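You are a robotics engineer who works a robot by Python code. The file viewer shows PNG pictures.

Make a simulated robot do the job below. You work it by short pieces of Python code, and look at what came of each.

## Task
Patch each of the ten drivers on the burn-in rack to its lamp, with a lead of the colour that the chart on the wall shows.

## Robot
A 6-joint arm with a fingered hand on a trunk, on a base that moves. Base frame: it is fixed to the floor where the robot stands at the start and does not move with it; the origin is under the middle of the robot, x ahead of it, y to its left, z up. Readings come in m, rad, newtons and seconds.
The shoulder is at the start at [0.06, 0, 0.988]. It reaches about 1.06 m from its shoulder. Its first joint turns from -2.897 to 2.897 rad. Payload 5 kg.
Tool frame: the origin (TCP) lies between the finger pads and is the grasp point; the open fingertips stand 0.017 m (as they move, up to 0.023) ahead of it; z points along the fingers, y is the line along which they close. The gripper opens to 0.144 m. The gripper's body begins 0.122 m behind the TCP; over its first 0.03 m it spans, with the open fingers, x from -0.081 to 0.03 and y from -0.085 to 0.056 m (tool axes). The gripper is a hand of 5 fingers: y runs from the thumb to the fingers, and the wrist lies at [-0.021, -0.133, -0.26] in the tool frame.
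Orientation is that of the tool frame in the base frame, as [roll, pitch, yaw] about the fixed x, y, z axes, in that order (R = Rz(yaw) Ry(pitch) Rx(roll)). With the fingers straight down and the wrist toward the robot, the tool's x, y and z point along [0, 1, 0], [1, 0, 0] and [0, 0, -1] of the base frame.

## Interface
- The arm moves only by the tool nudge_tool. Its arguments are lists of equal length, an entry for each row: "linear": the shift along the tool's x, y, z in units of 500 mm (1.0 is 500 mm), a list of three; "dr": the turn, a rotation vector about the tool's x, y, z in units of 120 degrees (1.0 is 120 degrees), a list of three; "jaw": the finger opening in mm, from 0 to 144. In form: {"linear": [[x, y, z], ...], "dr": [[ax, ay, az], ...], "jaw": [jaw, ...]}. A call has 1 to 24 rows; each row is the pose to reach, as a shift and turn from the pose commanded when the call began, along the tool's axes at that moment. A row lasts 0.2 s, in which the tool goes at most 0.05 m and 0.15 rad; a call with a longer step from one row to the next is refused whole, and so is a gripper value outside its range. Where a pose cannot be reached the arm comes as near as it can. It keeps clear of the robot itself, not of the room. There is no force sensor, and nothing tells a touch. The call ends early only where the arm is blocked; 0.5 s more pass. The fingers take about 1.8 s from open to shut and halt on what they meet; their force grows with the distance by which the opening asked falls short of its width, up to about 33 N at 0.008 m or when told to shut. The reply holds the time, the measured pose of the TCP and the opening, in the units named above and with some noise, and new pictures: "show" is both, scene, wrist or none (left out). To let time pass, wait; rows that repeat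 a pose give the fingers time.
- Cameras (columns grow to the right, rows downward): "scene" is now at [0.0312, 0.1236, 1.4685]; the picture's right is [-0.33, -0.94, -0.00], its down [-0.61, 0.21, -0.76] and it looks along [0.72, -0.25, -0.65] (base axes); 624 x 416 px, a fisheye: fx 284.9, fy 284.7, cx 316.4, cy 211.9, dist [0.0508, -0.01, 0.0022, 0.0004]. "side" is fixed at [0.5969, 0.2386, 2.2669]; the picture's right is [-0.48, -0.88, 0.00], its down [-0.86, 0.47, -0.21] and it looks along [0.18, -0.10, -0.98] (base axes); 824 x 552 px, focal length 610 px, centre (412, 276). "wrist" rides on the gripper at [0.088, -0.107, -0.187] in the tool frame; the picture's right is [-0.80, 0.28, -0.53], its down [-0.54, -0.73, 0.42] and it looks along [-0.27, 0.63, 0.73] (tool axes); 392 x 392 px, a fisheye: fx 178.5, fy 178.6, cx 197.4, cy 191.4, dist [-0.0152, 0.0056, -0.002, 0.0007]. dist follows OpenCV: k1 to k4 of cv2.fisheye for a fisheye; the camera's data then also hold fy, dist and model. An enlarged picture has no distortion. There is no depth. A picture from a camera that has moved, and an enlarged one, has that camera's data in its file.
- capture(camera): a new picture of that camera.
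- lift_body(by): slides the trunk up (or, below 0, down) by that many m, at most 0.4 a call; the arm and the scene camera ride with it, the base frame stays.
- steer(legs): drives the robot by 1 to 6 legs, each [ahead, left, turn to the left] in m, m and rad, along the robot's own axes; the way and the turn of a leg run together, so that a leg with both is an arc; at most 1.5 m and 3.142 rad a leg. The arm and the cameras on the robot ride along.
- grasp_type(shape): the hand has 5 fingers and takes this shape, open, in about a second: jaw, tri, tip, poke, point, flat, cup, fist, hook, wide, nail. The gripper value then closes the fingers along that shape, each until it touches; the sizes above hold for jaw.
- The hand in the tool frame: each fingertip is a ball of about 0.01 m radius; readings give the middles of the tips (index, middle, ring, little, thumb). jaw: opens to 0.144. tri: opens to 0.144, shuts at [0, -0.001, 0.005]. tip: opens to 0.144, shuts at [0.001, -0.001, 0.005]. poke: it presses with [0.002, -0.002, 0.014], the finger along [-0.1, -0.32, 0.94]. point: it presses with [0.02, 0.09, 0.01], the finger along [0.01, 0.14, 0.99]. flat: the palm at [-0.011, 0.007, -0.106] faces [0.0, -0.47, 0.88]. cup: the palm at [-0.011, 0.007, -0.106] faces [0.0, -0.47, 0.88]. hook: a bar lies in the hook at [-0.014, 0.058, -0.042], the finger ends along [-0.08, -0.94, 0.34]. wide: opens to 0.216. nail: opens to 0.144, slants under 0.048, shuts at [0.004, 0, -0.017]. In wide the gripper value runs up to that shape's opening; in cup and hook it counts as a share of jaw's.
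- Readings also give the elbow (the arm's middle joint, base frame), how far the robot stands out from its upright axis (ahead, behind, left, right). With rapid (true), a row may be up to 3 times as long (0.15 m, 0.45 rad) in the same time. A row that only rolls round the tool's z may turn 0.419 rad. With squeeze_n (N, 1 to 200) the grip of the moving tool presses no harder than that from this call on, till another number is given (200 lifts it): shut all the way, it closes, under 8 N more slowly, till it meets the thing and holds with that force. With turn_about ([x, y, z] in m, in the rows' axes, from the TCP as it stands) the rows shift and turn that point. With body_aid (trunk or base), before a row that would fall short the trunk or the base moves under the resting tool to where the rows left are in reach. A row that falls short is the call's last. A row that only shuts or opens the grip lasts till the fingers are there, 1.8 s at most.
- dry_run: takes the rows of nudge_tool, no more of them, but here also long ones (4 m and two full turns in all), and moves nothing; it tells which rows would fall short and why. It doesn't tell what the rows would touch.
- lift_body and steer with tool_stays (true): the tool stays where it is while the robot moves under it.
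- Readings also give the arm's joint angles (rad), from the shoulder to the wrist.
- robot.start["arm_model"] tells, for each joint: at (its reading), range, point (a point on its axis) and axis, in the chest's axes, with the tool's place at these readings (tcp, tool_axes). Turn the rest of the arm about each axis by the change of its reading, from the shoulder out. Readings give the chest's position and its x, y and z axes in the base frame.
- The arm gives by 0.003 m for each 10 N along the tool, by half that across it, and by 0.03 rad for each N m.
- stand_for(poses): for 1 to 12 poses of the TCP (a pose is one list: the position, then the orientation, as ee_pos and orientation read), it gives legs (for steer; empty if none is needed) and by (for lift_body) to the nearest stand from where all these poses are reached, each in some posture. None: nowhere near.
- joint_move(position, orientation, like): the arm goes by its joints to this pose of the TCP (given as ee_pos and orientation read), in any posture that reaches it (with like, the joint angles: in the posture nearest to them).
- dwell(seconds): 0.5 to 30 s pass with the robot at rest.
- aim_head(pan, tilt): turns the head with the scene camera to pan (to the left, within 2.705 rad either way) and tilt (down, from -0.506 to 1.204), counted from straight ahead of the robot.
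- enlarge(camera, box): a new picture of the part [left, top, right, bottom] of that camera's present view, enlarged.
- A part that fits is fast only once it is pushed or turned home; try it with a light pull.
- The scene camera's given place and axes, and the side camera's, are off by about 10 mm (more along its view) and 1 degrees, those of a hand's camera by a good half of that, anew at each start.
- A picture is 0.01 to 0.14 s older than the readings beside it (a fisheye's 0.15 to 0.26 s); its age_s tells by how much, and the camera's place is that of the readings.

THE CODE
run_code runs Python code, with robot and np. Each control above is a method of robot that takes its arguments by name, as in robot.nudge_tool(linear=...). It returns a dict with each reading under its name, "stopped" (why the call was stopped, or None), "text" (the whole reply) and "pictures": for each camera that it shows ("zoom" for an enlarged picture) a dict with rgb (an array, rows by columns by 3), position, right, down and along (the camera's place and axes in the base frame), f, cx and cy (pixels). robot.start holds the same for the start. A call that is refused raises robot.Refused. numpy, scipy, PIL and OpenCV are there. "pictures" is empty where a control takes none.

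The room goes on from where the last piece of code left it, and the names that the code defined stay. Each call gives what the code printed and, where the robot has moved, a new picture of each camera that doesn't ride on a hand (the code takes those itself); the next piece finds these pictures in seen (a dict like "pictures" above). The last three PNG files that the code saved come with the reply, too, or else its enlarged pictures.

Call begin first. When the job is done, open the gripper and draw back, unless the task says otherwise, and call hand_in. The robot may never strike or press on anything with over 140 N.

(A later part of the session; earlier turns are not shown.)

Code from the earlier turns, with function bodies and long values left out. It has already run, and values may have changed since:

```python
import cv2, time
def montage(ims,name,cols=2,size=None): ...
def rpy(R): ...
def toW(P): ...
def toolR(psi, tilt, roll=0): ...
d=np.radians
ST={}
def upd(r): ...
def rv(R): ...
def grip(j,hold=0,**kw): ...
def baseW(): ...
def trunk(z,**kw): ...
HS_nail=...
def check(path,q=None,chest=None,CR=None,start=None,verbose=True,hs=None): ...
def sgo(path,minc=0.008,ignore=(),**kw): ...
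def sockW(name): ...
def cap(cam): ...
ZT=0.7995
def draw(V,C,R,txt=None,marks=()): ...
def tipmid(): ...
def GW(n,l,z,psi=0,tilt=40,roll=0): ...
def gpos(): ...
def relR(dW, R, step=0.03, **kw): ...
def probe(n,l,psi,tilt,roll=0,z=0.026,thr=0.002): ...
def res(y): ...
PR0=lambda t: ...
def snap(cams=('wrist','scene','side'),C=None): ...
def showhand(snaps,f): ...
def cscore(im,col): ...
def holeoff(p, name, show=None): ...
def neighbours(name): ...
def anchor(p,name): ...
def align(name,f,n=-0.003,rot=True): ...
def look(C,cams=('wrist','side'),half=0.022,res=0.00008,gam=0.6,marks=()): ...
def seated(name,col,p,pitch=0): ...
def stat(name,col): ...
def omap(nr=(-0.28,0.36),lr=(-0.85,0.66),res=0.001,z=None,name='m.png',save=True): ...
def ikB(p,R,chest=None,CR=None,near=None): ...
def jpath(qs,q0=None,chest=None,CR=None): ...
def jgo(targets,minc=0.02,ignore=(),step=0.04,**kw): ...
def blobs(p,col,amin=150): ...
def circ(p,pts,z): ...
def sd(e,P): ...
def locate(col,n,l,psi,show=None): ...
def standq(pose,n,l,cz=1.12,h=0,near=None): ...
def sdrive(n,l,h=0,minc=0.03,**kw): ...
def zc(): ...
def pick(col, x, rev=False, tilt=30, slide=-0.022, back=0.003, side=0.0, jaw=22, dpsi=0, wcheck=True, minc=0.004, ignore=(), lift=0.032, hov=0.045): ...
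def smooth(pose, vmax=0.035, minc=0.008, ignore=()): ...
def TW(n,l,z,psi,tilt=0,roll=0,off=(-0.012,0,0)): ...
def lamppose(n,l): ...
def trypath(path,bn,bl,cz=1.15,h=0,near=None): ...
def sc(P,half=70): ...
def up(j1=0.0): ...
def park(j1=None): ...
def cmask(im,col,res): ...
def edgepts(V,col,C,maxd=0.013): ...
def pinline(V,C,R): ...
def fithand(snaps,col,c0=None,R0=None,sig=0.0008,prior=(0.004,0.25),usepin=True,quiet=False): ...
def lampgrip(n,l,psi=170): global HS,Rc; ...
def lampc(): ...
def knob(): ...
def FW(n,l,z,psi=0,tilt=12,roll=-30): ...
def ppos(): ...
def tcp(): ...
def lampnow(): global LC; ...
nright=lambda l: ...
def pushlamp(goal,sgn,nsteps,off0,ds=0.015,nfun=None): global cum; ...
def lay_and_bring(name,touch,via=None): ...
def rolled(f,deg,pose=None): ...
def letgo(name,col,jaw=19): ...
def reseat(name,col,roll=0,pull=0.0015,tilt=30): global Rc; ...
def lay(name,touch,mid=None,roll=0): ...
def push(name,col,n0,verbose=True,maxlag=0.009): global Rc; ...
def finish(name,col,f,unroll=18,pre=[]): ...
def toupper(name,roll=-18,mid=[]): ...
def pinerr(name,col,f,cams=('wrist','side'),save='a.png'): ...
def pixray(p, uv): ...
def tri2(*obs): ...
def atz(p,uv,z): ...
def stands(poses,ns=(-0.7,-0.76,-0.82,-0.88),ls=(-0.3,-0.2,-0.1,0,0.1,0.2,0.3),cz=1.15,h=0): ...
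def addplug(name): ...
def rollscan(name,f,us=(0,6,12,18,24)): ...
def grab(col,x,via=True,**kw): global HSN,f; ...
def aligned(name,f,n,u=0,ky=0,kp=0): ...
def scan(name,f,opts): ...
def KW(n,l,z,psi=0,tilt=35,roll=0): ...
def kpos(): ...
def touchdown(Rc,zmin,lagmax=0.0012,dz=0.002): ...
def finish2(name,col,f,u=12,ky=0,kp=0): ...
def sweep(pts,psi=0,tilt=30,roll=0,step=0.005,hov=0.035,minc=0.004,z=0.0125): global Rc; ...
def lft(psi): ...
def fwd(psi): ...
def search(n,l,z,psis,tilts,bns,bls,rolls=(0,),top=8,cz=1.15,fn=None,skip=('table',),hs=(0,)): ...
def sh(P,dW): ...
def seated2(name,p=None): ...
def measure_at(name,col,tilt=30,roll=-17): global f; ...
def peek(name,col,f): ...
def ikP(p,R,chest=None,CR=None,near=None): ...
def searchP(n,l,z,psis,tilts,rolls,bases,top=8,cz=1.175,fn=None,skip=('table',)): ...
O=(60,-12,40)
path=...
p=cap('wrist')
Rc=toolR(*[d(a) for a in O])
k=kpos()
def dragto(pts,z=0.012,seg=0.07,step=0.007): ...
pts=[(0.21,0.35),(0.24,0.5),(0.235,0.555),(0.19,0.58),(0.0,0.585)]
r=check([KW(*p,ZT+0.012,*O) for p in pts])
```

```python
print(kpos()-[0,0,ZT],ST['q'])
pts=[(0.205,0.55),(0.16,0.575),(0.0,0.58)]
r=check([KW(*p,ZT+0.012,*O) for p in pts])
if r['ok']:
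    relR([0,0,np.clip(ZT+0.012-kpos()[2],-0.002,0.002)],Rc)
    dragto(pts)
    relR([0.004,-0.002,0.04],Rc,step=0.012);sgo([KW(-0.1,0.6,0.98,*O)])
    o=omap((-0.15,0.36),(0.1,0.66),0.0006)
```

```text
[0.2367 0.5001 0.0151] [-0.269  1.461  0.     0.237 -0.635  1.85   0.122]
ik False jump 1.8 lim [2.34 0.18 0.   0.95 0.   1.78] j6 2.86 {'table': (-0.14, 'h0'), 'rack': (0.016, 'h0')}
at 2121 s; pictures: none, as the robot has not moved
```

```python
relR([-0.035,0.02,0],Rc,step=0.006);print(kpos()-[0,0,ZT],ST['q'])
pts=[(0.165,0.56),(0.12,0.578),(0.0,0.58)]
r=check([KW(*p,ZT+0.012,*O) for p in pts])
if r['ok']:
    relR([0,0,np.clip(ZT+0.012-kpos()[2],-0.002,0.002)],Rc)
    dragto(pts)
    relR([0.004,-0.002,0.04],Rc,step=0.012);sgo([KW(-0.1,0.6,0.98,*O)])
    o=omap((-0.15,0.36),(0.1,0.66),0.0006)
```

```text
[0.2016 0.5198 0.0124] [-0.307  1.211  0.     0.721 -0.503  1.55   0.302]
ik True jump 0.16 lim [2.34 0.84 0.68 2.3  1.23 2.37] j6 1.64 {'table': (0.002, 'h0')}
[-0.0013  0.5823  0.0109]
at 2136 s; pictures: scene, side, m.png
```

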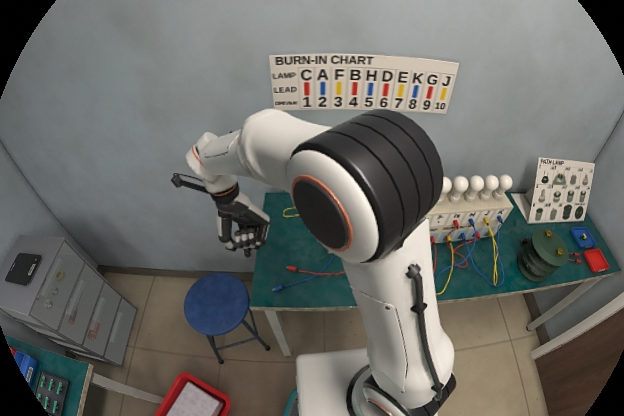

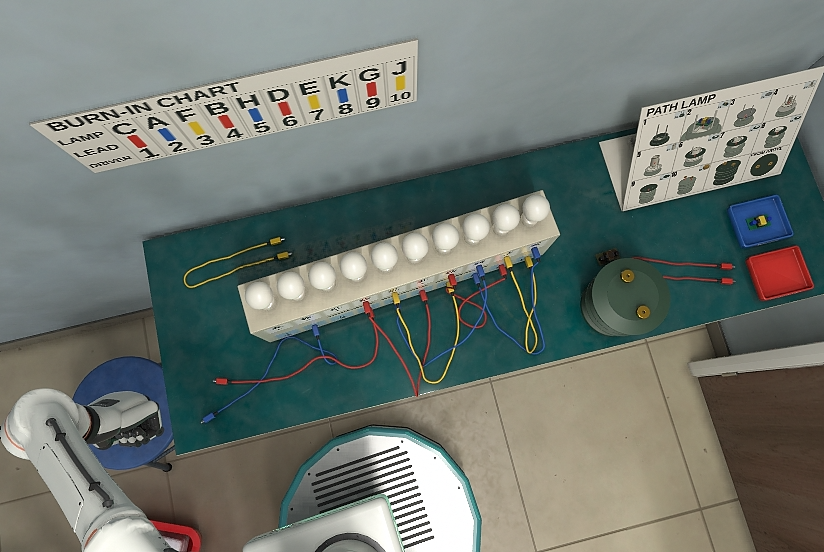

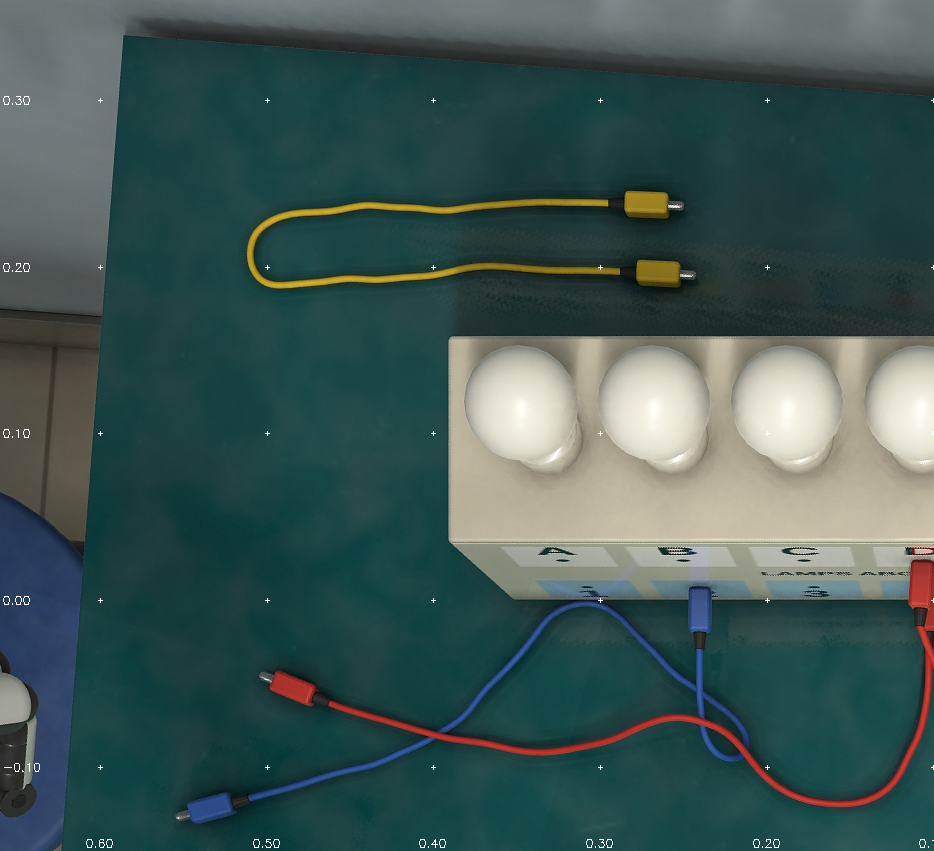

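```python
sdrive(-0.575,0.42);print(baseW())
pts=[(0.21,0.485),(0.2,0.54),(0.16,0.575),(-0.05,0.585)]
r=check([KW(0.1,0.55,0.93,*O),KW(*pts[0],0.86,*O)]+[KW(*p,ZT+0.012,*O) for p in pts])
if r['ok']:
    sgo([KW(0.1,0.55,0.93,*O),KW(*pts[0],0.86,*O),KW(*pts[0],0.835,*O)],step=0.02)
    k=kpos();relR([pts[0][0]-k[0],pts[0][1]-k[1],ZT+0.0115-k[2]],Rc,step=0.005);print(kpos()-[0,0,ZT])
    dragto(pts[1:],z=0.0115)
    relR([0.004,-0.002,0.04],Rc,step=0.012);sgo([KW(-0.12,0.64,0.98,*O)])
    o=omap((-0.15,0.36),(0.1,0.66),0.0006)
```

```text
[-0.5792  0.426   0.2361]
ik True jump 0.15 lim [2.21 0.9  0.62 2.27 1.25 2.36] j6 1.62 {'table': (0.002, 'h0')}
[0.2114 0.4858 0.0132]
[-0.0492  0.5845  0.0114]
at 2160 s; pictures: scene, side, m.png
```

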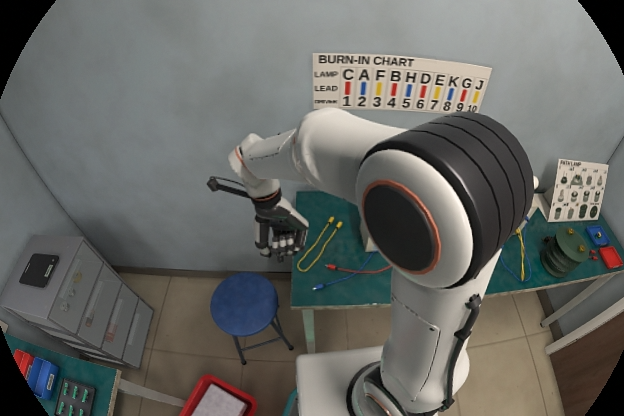

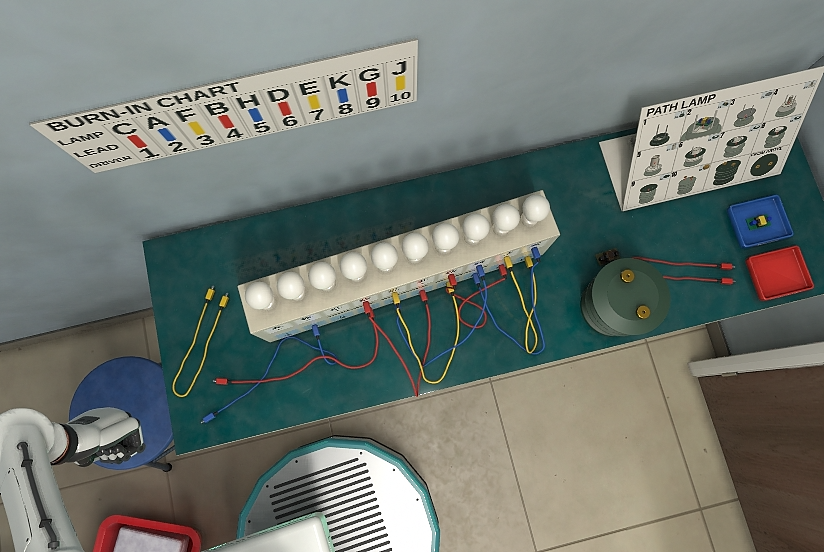

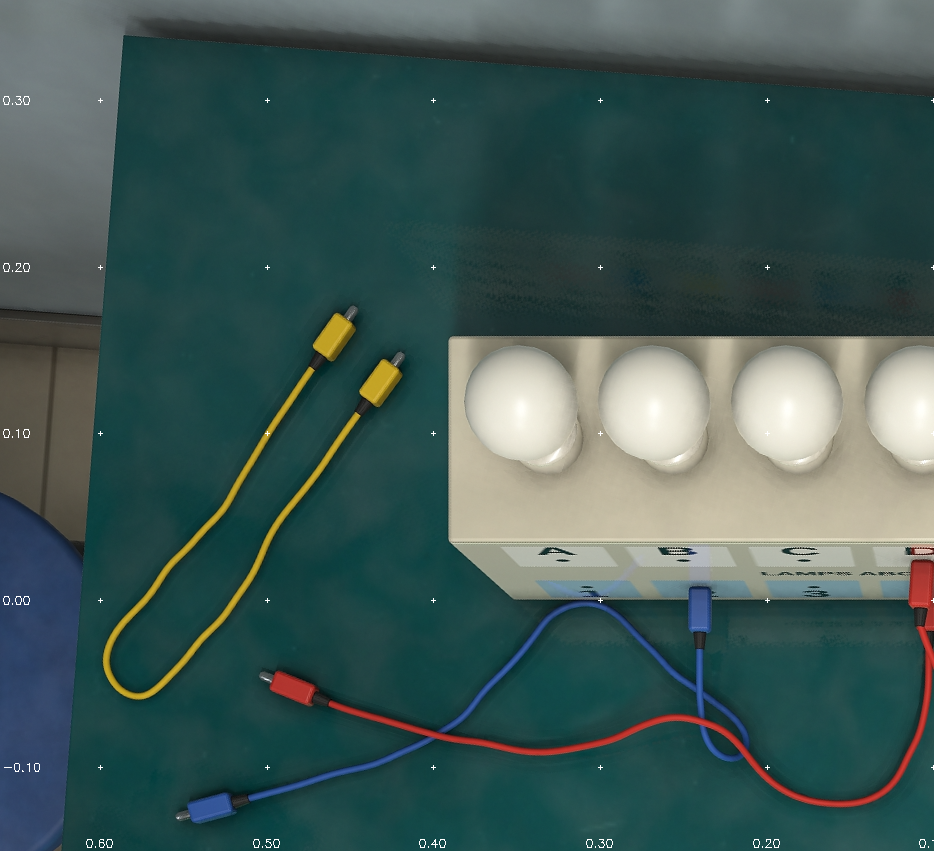

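```python
pts=[(0.158,0.433),(0.158,0.445),(0.17,0.495)]
r=check([KW(0.1,0.5,0.93,*O),KW(*pts[0],0.86,*O)]+[KW(*p,ZT+0.012,*O) for p in pts])
if r['ok'] and r['worst']['rack'][0]>0.01:
    sgo([KW(0.1,0.5,0.93,*O),KW(*pts[0],0.86,*O),KW(*pts[0],0.835,*O)],step=0.02)
    k=kpos();relR([pts[0][0]-k[0],pts[0][1]-k[1],ZT+0.012-k[2]],Rc,step=0.005);print(kpos()-[0,0,ZT])
    dragto(pts[1:],z=0.012,step=0.005)
    relR([0.0,-0.003,0.04],Rc,step=0.012);sgo([KW(0.1,0.55,0.93,*O),KW(-0.12,0.64,0.98,*O)])
    o=omap((-0.15,0.36),(0.3,0.66),0.0006)
```

```text
ik True jump 0.09 lim [2.35 1.05 0.57 2.34 1.43 2.44] j6 1.43 {'table': (0.002, 'h0'), 'rack': (0.013, 'h16')}
[0.1597 0.4324 0.0127]
[0.1705 0.4946 0.013 ]
at 2174 s; pictures: scene, side, m.png
```

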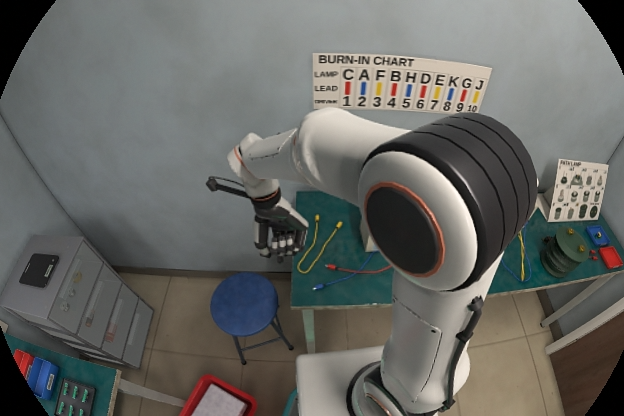

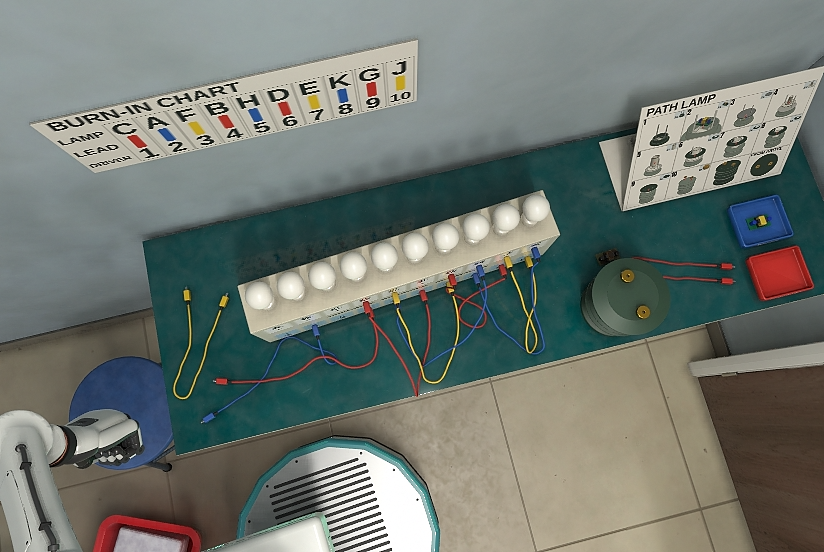

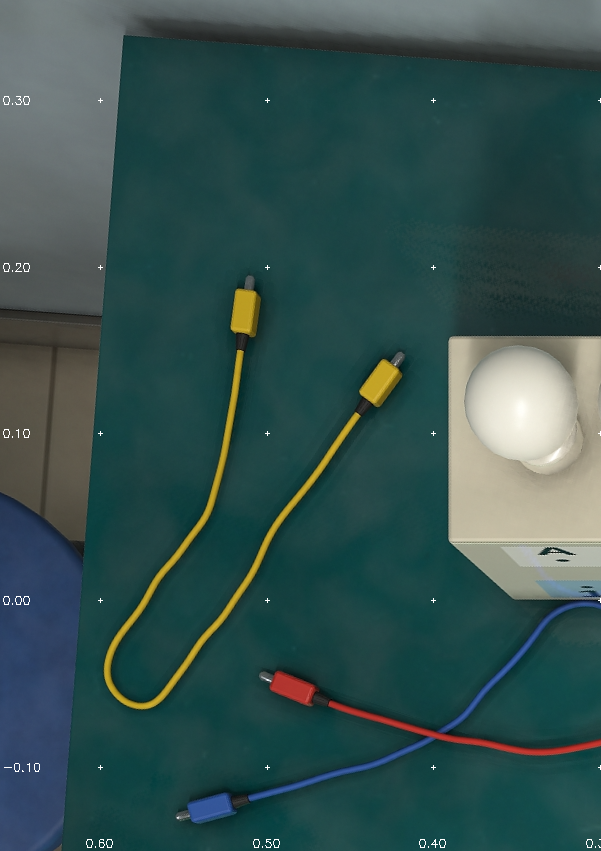

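```python
sgo([KW(-0.12,0.55,1.1,*O)])
sdrive(-0.8,0.43);trunk(1.15)
P1=GW(-0.2,0.5,1.15,0,45);q1=ikB(*P1,near=np.array([-0.4,0.3,0,1.9,2.2,-1,0.2]));print(q1.round(2))
pp,w=jpath([q1]);print({k:v for k,v in w.items() if v[0]<0.15}, min(toW(p[0])[2] for p in pp))
r=upd(robot.joint_move(position=P1[0].tolist(),orientation=rpy(P1[1]),like=q1.tolist()));print(ST['q'])
upd(robot.grasp_type(shape='nail'));HS=HS_nail;PK=np.array([0.0032,0.0083,0.007]);grip(22,squeeze_n=8)
x=locate('y',0.172,0.512,-6);print(x)
sdrive(-0.67,0.45)
sgo([GW(x[0]-0.05,x[1],0.95,x[3],32)])
ims=pick('y',x,tilt=31,slide=0,back=0.0045)
sn=snap(('wrist',));f=fithand(sn,'y');HSN=list(sn);ims+=showhand(sn,f)
montage(ims,'a.png',cols=3)
```

```text
[-0.53 -0.01  0.    2.17  2.35 -1.28  0.24]
{} 1.118227260046067
[-0.536 -0.003  0.     2.173  2.354 -1.286  0.243]
[ 0.172   0.5121  0.806  -7.7444  0.2154]
wrist-side diff mm [-0.4 -1.3] 0.2 res 0.14
land 0.0118 down 0.0123 xy err [-1.5  1.1] rot [-0.     0.004  0.003]
gap 0.0129 0.0082
in hand(1 views): ctr(a,left,up) [4.8 3.  1.4] roll,pitchdown,yawleft [-5.2  2.   1.1] offs [] pins [(0.1, 4.7)]
at 2201 s; pictures: scene, side, a.png
```

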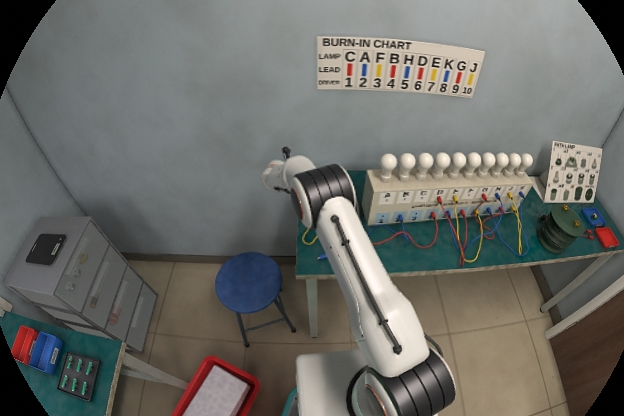

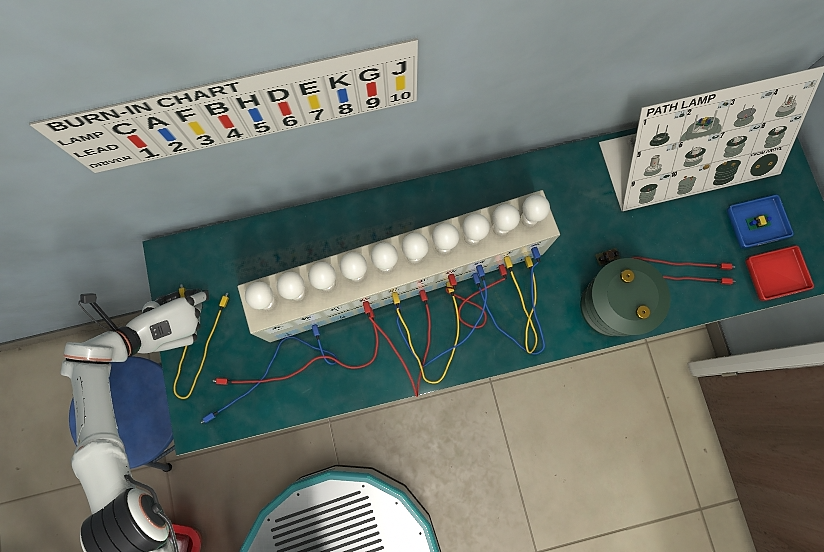

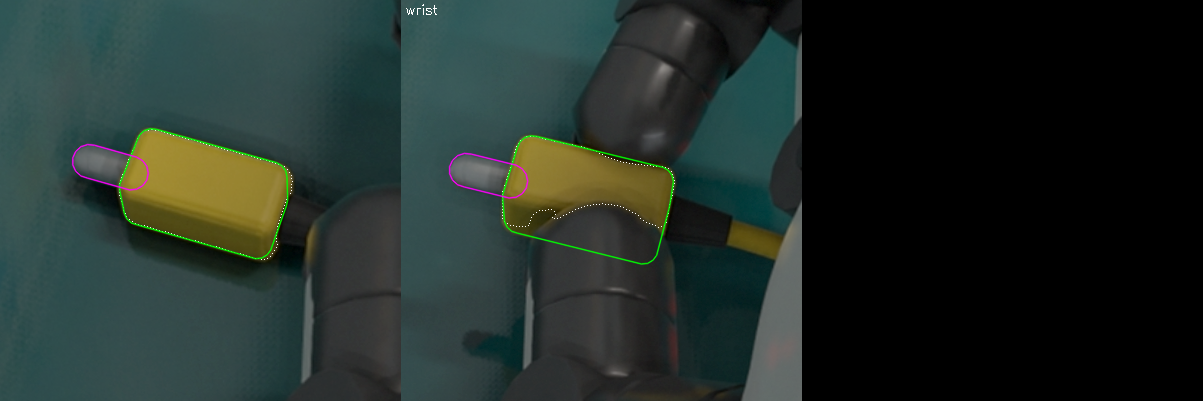

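```python
sgo([GW(0.15,0.5,0.95,0,35),GW(0.14,0.48,1.12,0,48),GW(0.14,0.47,1.26,0,57),GW(0.15,0.47,1.31,0,59)],step=0.018)
smooth(GW(0.14,0.5,1.40,0,60));upd(robot.dwell(seconds=2))
sdrive(-0.735,0.40);upd(robot.dwell(seconds=3));print(gpos())
smooth(GW(0.075,0.56,1.385,0,60));upd(robot.dwell(seconds=6))
smooth(GW(0.075,0.56,1.37,0,60));sgo([GW(0.075,0.56,1.325,0,60)],step=0.01);upd(robot.dwell(seconds=1))
s=sockW('C')
sgo([GW(0.02,0.48,1.28,0,58),GW(-0.07,0.33,1.17,0,50),GW(-0.11,s[1]+0.02,1.03,0,36)],step=0.015)
measure_at('C','y')
scan(3,f,[(11,0,0),(14,0,0),(17,0,0),(20,0,0)])
```

```text
[0.0749 0.4577 1.399 ]
in hand(2 views): ctr(a,left,up) [ 5.7  0.2 -0.8] roll,pitchdown,yawleft [1.8 0.6 0.3] offs [ 0.  -0.1] pins [(0.4, 2.7), (-0.5, 6.0)]
anchored tip rel. hole (n,l,z) mm [-8.6  1.1  2.1] axis yaw/pitch-up deg [ 0.1 -0.6]
(11, 0, 0) {'rack': (0.007, 'h0'), 'p2': (0.002, 'h5'), 'p4': (0.012, 'h1'), 'pD': (0.011, 'h3')}
(14, 0, 0) {'rack': (0.007, 'h0'), 'p2': (0.004, 'h5'), 'p4': (0.01, 'h1'), 'pD': (0.008, 'h3')}
(17, 0, 0) {'rack': (0.007, 'h0'), 'p2': (0.006, 'h5'), 'p4': (0.008, 'h1'), 'pD': (0.005, 'h3')}
(20, 0, 0) {'rack': (0.007, 'h0'), 'p2': (0.009, 'h5'), 'p4': (0.006, 'h1'), 'pD': (0.003, 'h3')}
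at 2245 s; pictures: scene, side, a.png
```

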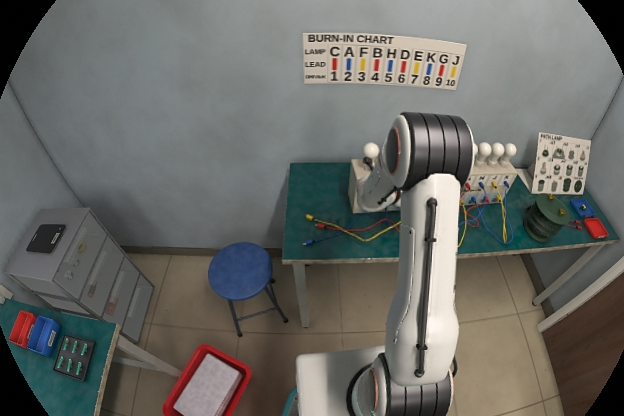

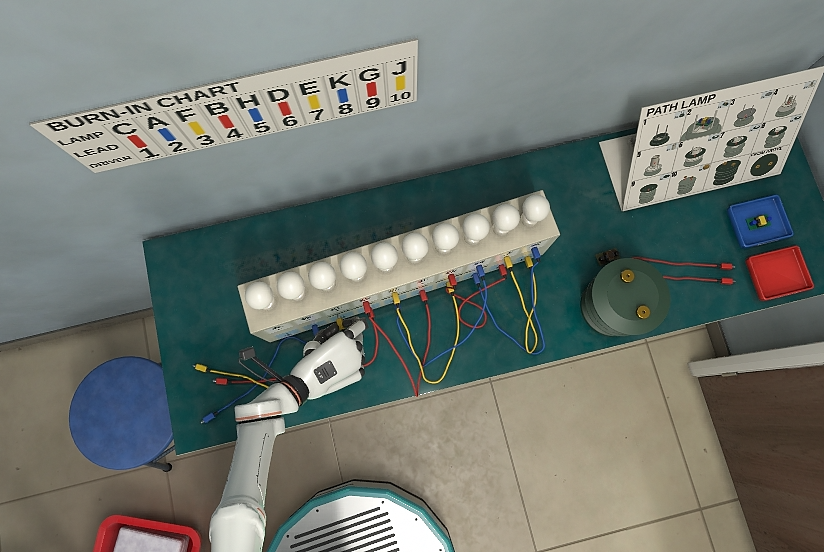

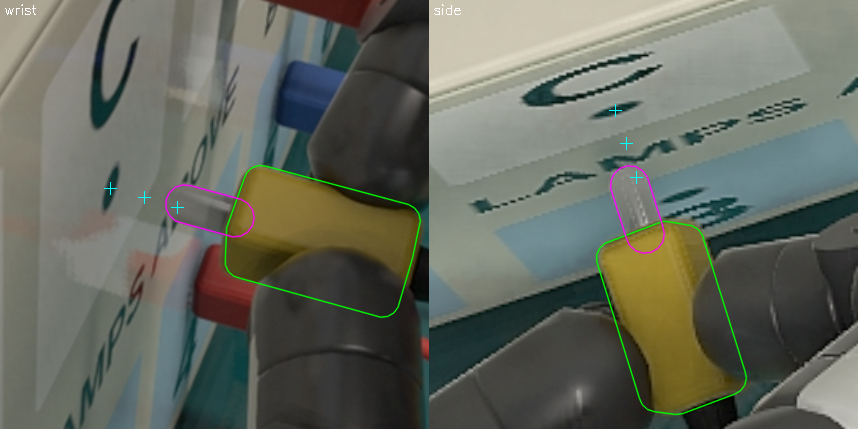

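```python
pth=[aligned('C',f,-0.035,16),aligned(3,f,-0.035,16),aligned(3,f,-0.008,16)]
check(pth);sgo(pth,step=0.01,minc=0.003)
f1=f;hs_=list(HSN)
f2,tip,_=pinerr(3,'y',f);HSN=hs_
```

```text
ik True jump 0.12 lim [2.65 1.32 0.55 1.18 1.88 2.69] j6 -0.63 {'rack': (0.025, 'h0'), 'p2': (0.007, 'h5'), 'p4': (0.011, 'h1'), 'pD': (0.021, 'h3')}
in hand(2 views): ctr(a,left,up) [ 6.2  1.3 -2.5] roll,pitchdown,yawleft [4.4 0.6 0.5] offs [-0.1 -0.4] pins [(0.6, 6.1), (0.1, 4.8)]
anchored tip rel. hole (n,l,z) mm [-7.8  0.5 -1.6] axis yaw/pitch-up deg [ 0.4 -0.1]
at 2249 s; pictures: scene, side, a.png
```

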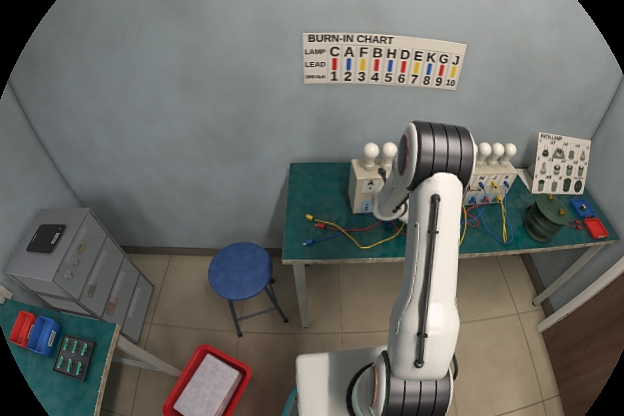

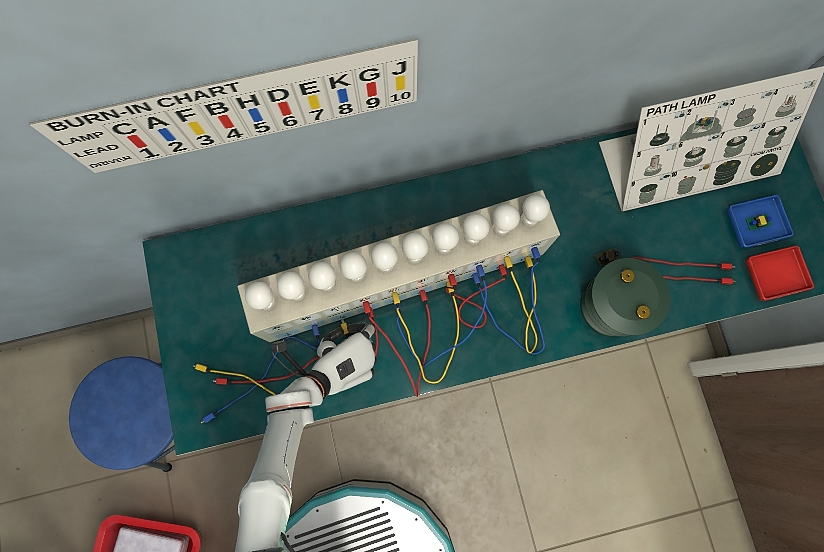

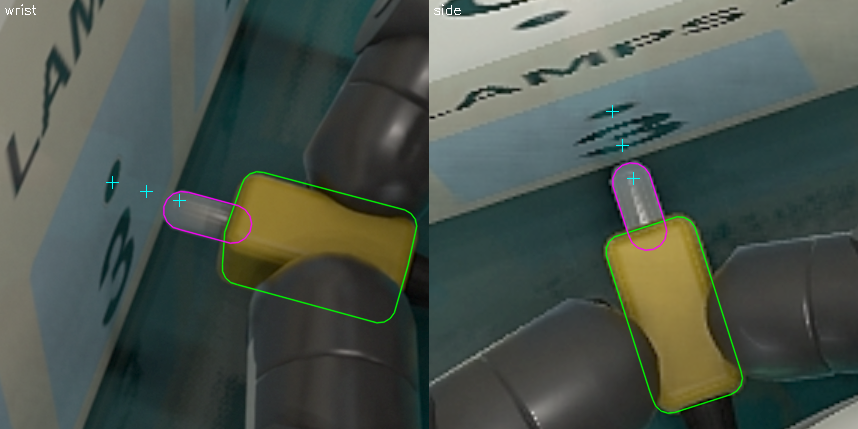

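```python
f=(0.3*f1[0]+0.7*f2[0],f2[1])
sgo([aligned(3,f,-0.003,0)],step=0.004,minc=0.001)
ok,ims=push(3,'y',-0.003);print(ok)
if ok:
    grip(18,hold=1);relR([-0.022,0.001,0.008],Rc,step=0.006);relR([-0.035,0.005,0.045],Rc,step=0.015);addplug(3)
    x,V,ps=seated2(3);print(x);ims.append(draw(V,*ps))
    sgo([GW(-0.13,0.2,1.05,0,38)]);park(1.1)
    o=omap((-0.28,0.12),(-0.36,0.66),0.0007)
montage(ims[-5:],'b.png',cols=5,size=280)
```

```text
3 cmd/lag/depth/yaw: 4.0/1.2/2.6/-1 6.5/2.6/3.8/-1 9.0/3.7/4.9/-1 11.5/5.0/5.4/0 14.0/3.3/8.8/-0 16.5/5.8/9.4/-1 19.0/6.9/9.5/0 20.8/8.1/9.5/0 11.7/-0.5/9.6/0 
True
[9.4 1.9 3.1 0.1]
at 2270 s; pictures: scene, side, m.png, b.png
```

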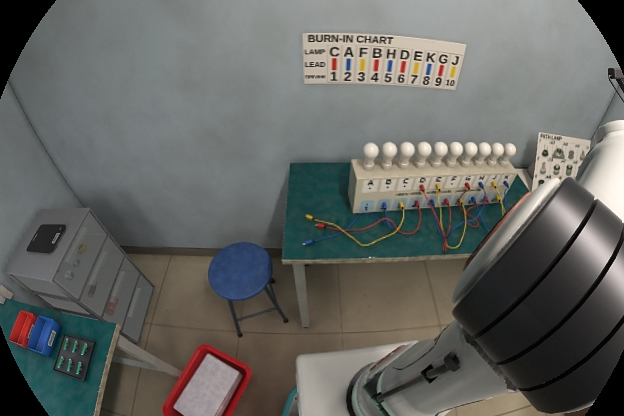

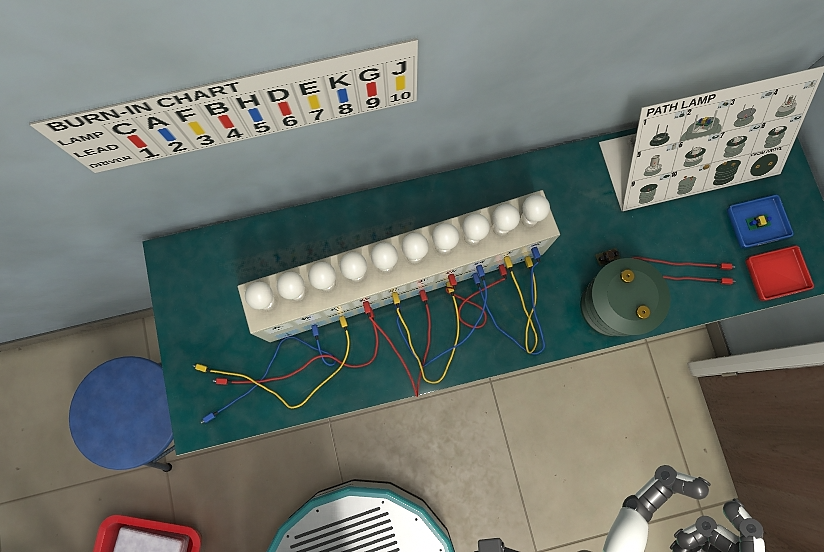

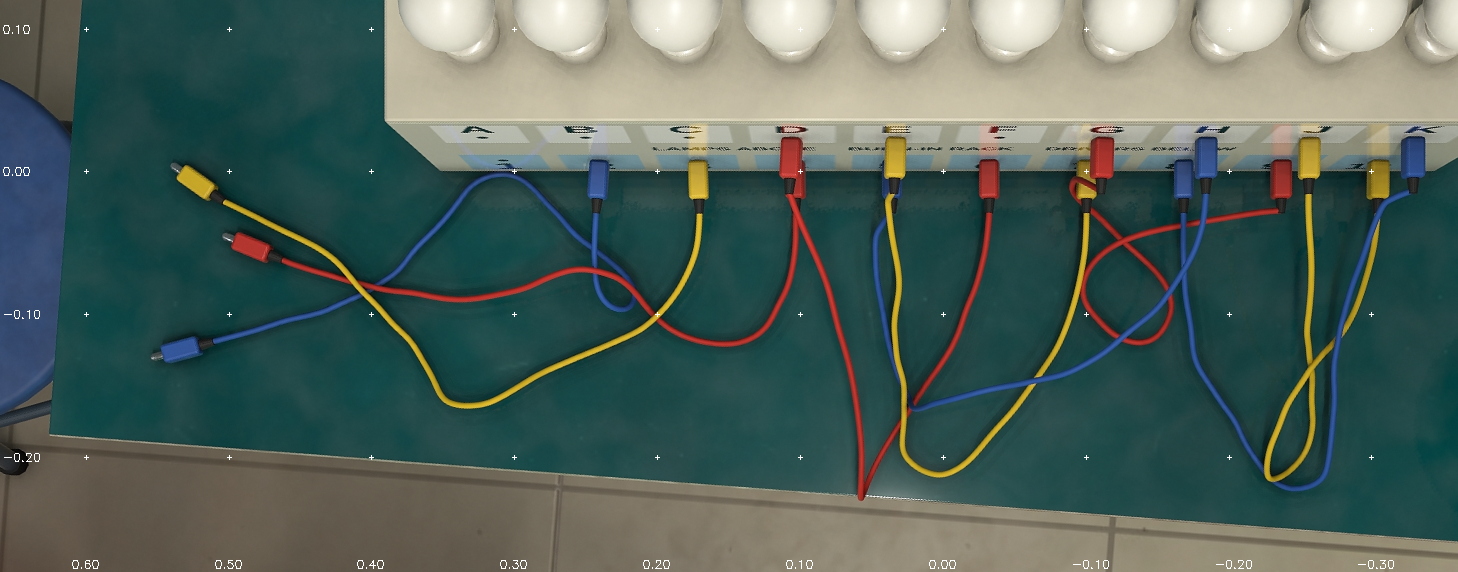

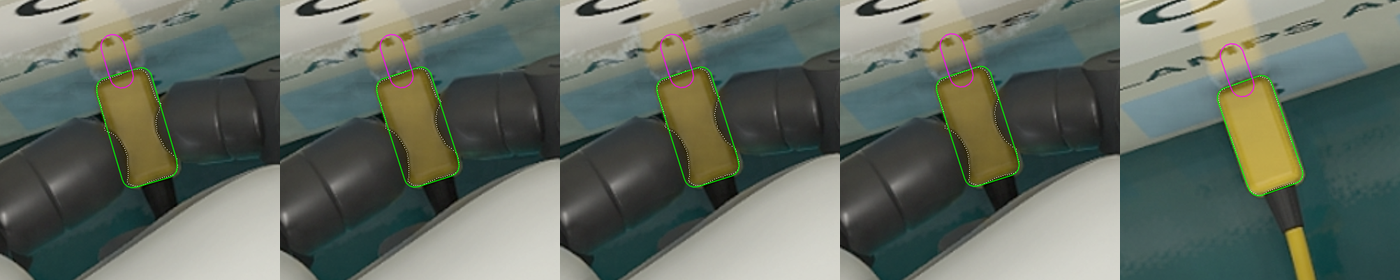

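```python
x=locate('y',-0.007,0.523,58);print(x)
up(0.0)
jgo([GW(-0.1,0.5,1.06,25,45),GW(x[0]-0.02,x[1]-0.02,0.93,x[3],32)])
ims=pick('y',x,tilt=29,slide=0,back=0.0045)
sn=snap(('wrist',));f=fithand(sn,'y');HSN=list(sn);ims+=showhand(sn,f)
montage(ims,'a.png',cols=3)
```

```text
[-0.008   0.5217  0.806  55.1021  0.2274]
wrist-side diff mm [ 1.3 -1.1] -0.6 res 0.07
land 0.0121 down 0.0128 xy err [-0.9 -0.9] rot [-0.003 -0.001  0.005]
gap 0.0131 0.0078
in hand(1 views): ctr(a,left,up) [ 5.8 -0.1 -0.7] roll,pitchdown,yawleft [-3.7 -1.4  3.6] offs [] pins [(0.0, 4.3)]
at 2291 s; pictures: scene, side, a.png
```

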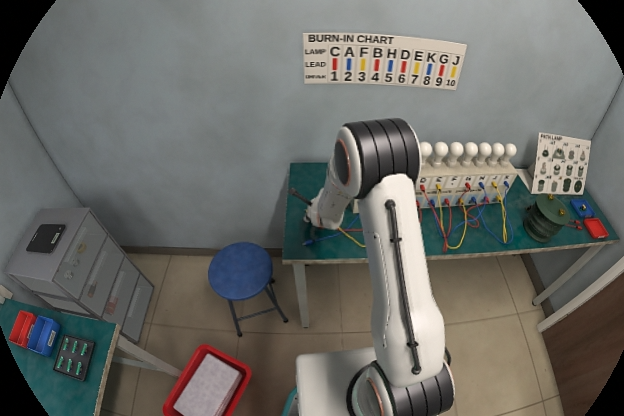

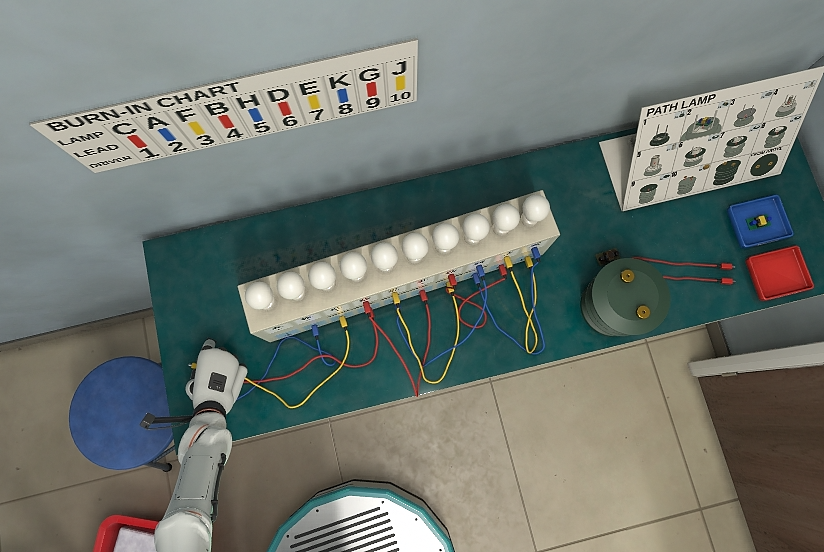

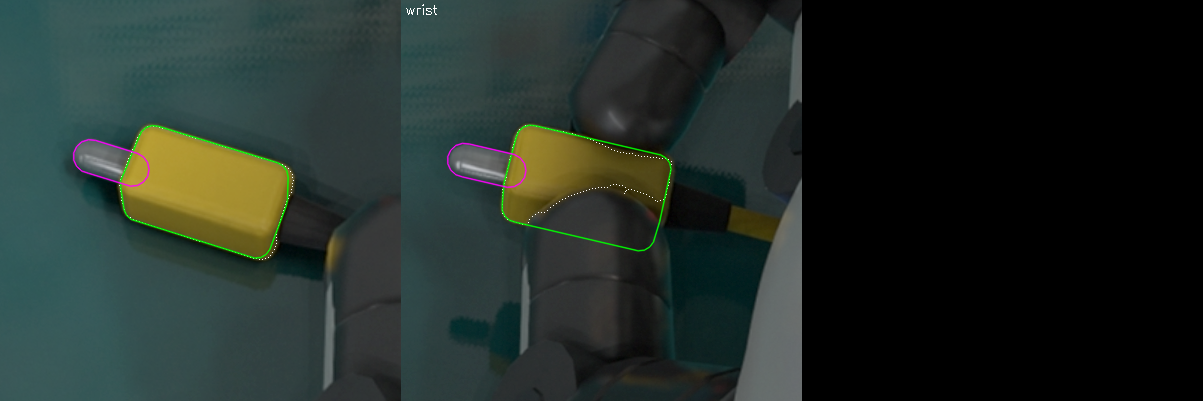

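```python
sgo([GW(-0.06,0.48,0.9,50,31)],step=0.015)
jgo([GW(-0.12,0.4,1.02,10,40)],step=0.02)
sdrive(-0.80,0.2);print(gpos())
sgo([GW(-0.12,0.29,1.0,0,35)],step=0.02)
measure_at('A','y')
scan('F',f,[(14,0,0),(17,0,0),(20,0,0),(23,0,0)])
pth=[sh(aligned('A',f,-0.06,10),[0,0,0.05]),sh(aligned('F',f,-0.06,19),[0,0,0.05]),sh(aligned('F',f,-0.035,19),[0,0,0.012]),aligned('F',f,-0.008,19)]
check(pth)
```

```text
[-0.1854  0.2035  1.0233]
in hand(2 views): ctr(a,left,up) [ 4.4  0.8 -3.4] roll,pitchdown,yawleft [-1.6 -1.8  3.1] offs [ 0.  -0.1] pins [(0.0, 4.8), (-0.5, 8.3)]
anchored tip rel. hole (n,l,z) mm [-9.4  0.7 -0. ] axis yaw/pitch-up deg [3.2 1.1]
(14, 0, 0) {'rack': (0.006, 'h5'), 'pG': (0.012, 'h1'), 'pE': (0.006, 'h5')}
(17, 0, 0) {'rack': (0.006, 'h5'), 'pG': (0.01, 'h1'), 'pE': (0.008, 'h5')}
(20, 0, 0) {'rack': (0.006, 'h5'), 'pG': (0.008, 'h1'), 'pE': (0.011, 'h5')}
(23, 0, 0) {'rack': (0.006, 'h5'), 'pG': (0.006, 'h1'), 'pE': (0.013, 'h5')}
ik True jump 0.1 lim [2.4  1.16 0.72 0.36 1.41 2.56] j6 -0.69 {'rack': (0.024, 'h5'), 'pG': (0.011, 'h1'), 'pE': (0.01, 'h5')}
at 2303 s; pictures: scene, side, a.png
```

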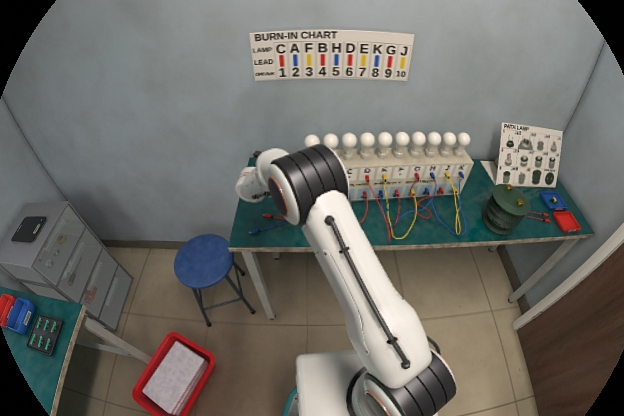

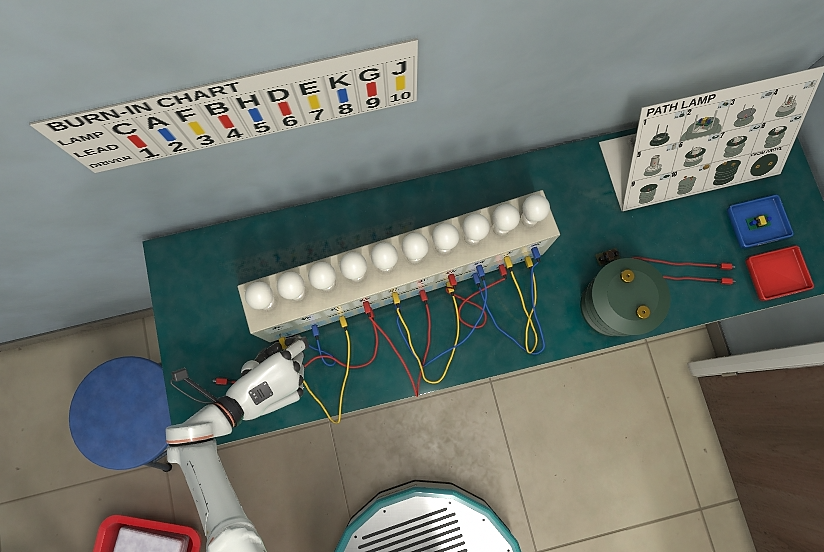

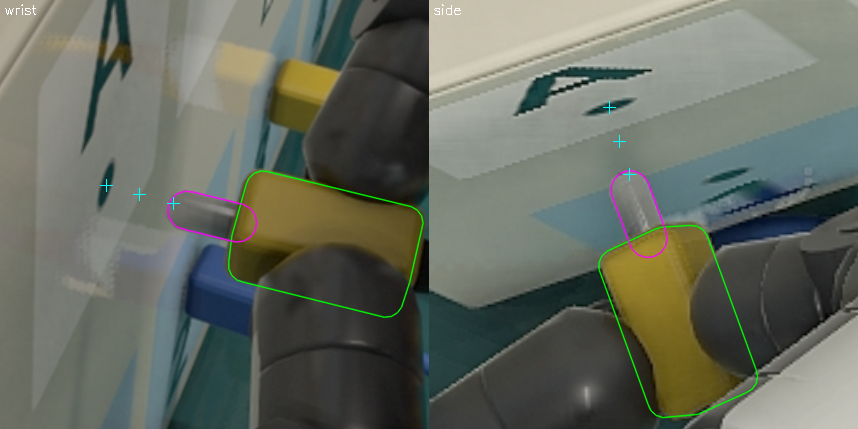

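```python
sgo(pth,step=0.015,minc=0.003)
f1=f;hs_=list(HSN)
f2,tip,_=pinerr('F','y',f);HSN=hs_
```

```text
in hand(2 views): ctr(a,left,up) [ 6.   0.4 -4.3] roll,pitchdown,yawleft [-4.3 -4.3  4.4] offs [ 0.1 -0.4] pins [(0.0, 5.1), (0.0, 4.0)]
anchored tip rel. hole (n,l,z) mm [-7.9  1.  -1.3] axis yaw/pitch-up deg [1.3 2.3]
at 2311 s; pictures: scene, side, a.png
```

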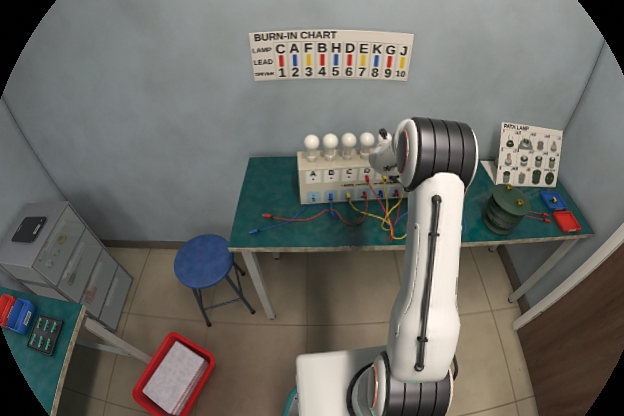

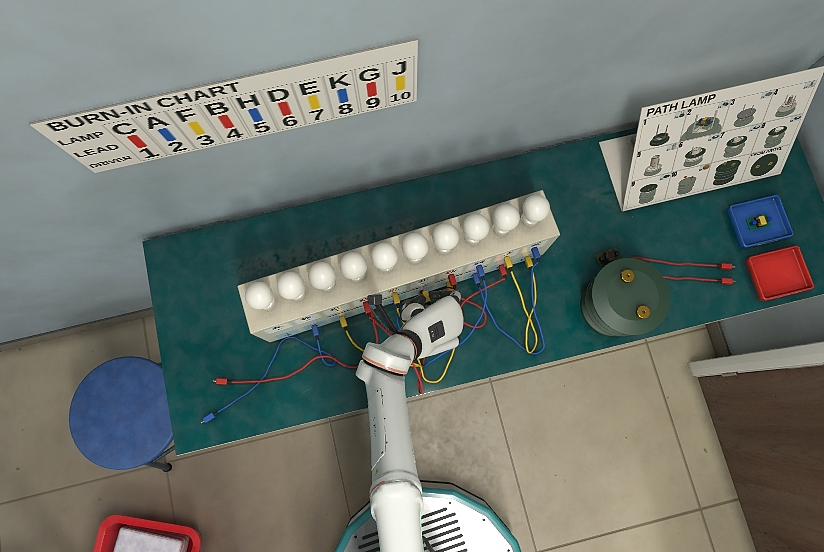

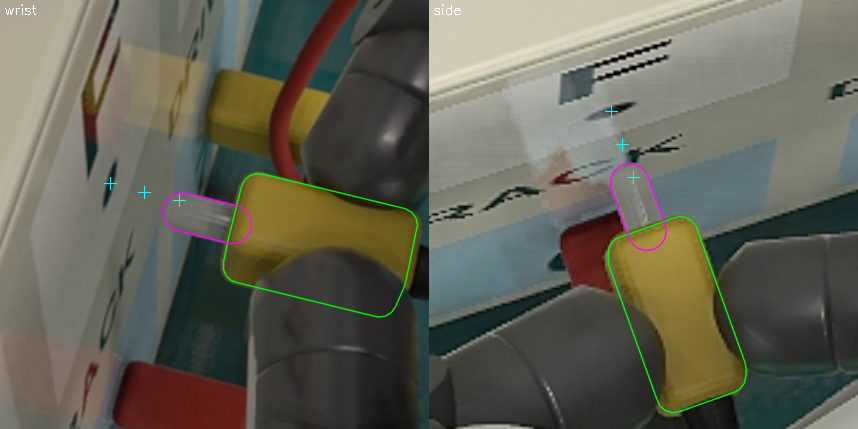

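```python
f=(0.2*f1[0]+0.8*f2[0],f2[1])
ok=finish2('F','y',f,0,0,0.8);print(ok)
if ok:
    sgo([GW(-0.12,0.0,1.08,0,40)]);park(1.1)
    o=omap((-0.28,0.12),(-0.36,0.66),0.0007)
    for nm in (2,3,'D','E','F','G','H'): print(nm,seated2(nm)[0])
```

```text
F cmd/lag/depth/yaw: 4.0/0.2/2.9/1 6.5/1.5/3.8/1 9.0/2.5/4.9/1 11.5/3.5/6.0/1 14.0/3.2/9.7/-1 15.8/5.1/10.1/-1 17.6/6.0/10.2/-1 19.4/6.6/10.1/-0 11.8/-0.6/10.1/1 
F after release [ 9.9 -0.2 -2.8 -0.1]
True
2 [ 9.6 -2.6  5.6  0.5]
3 [9.5 1.4 3.2 0.1]
D [ 9.4 -2.1 -2.8  0.3]
E [ 9.8 -1.7 -1.3  0.1]
F [10.   0.  -2.7 -0.1]
G [ 9.6 -1.7  7.6  0.3]
H [ 9.6 -0.1 -6.8  0.1]
at 2330 s; pictures: scene, side, b.png, m.png
```

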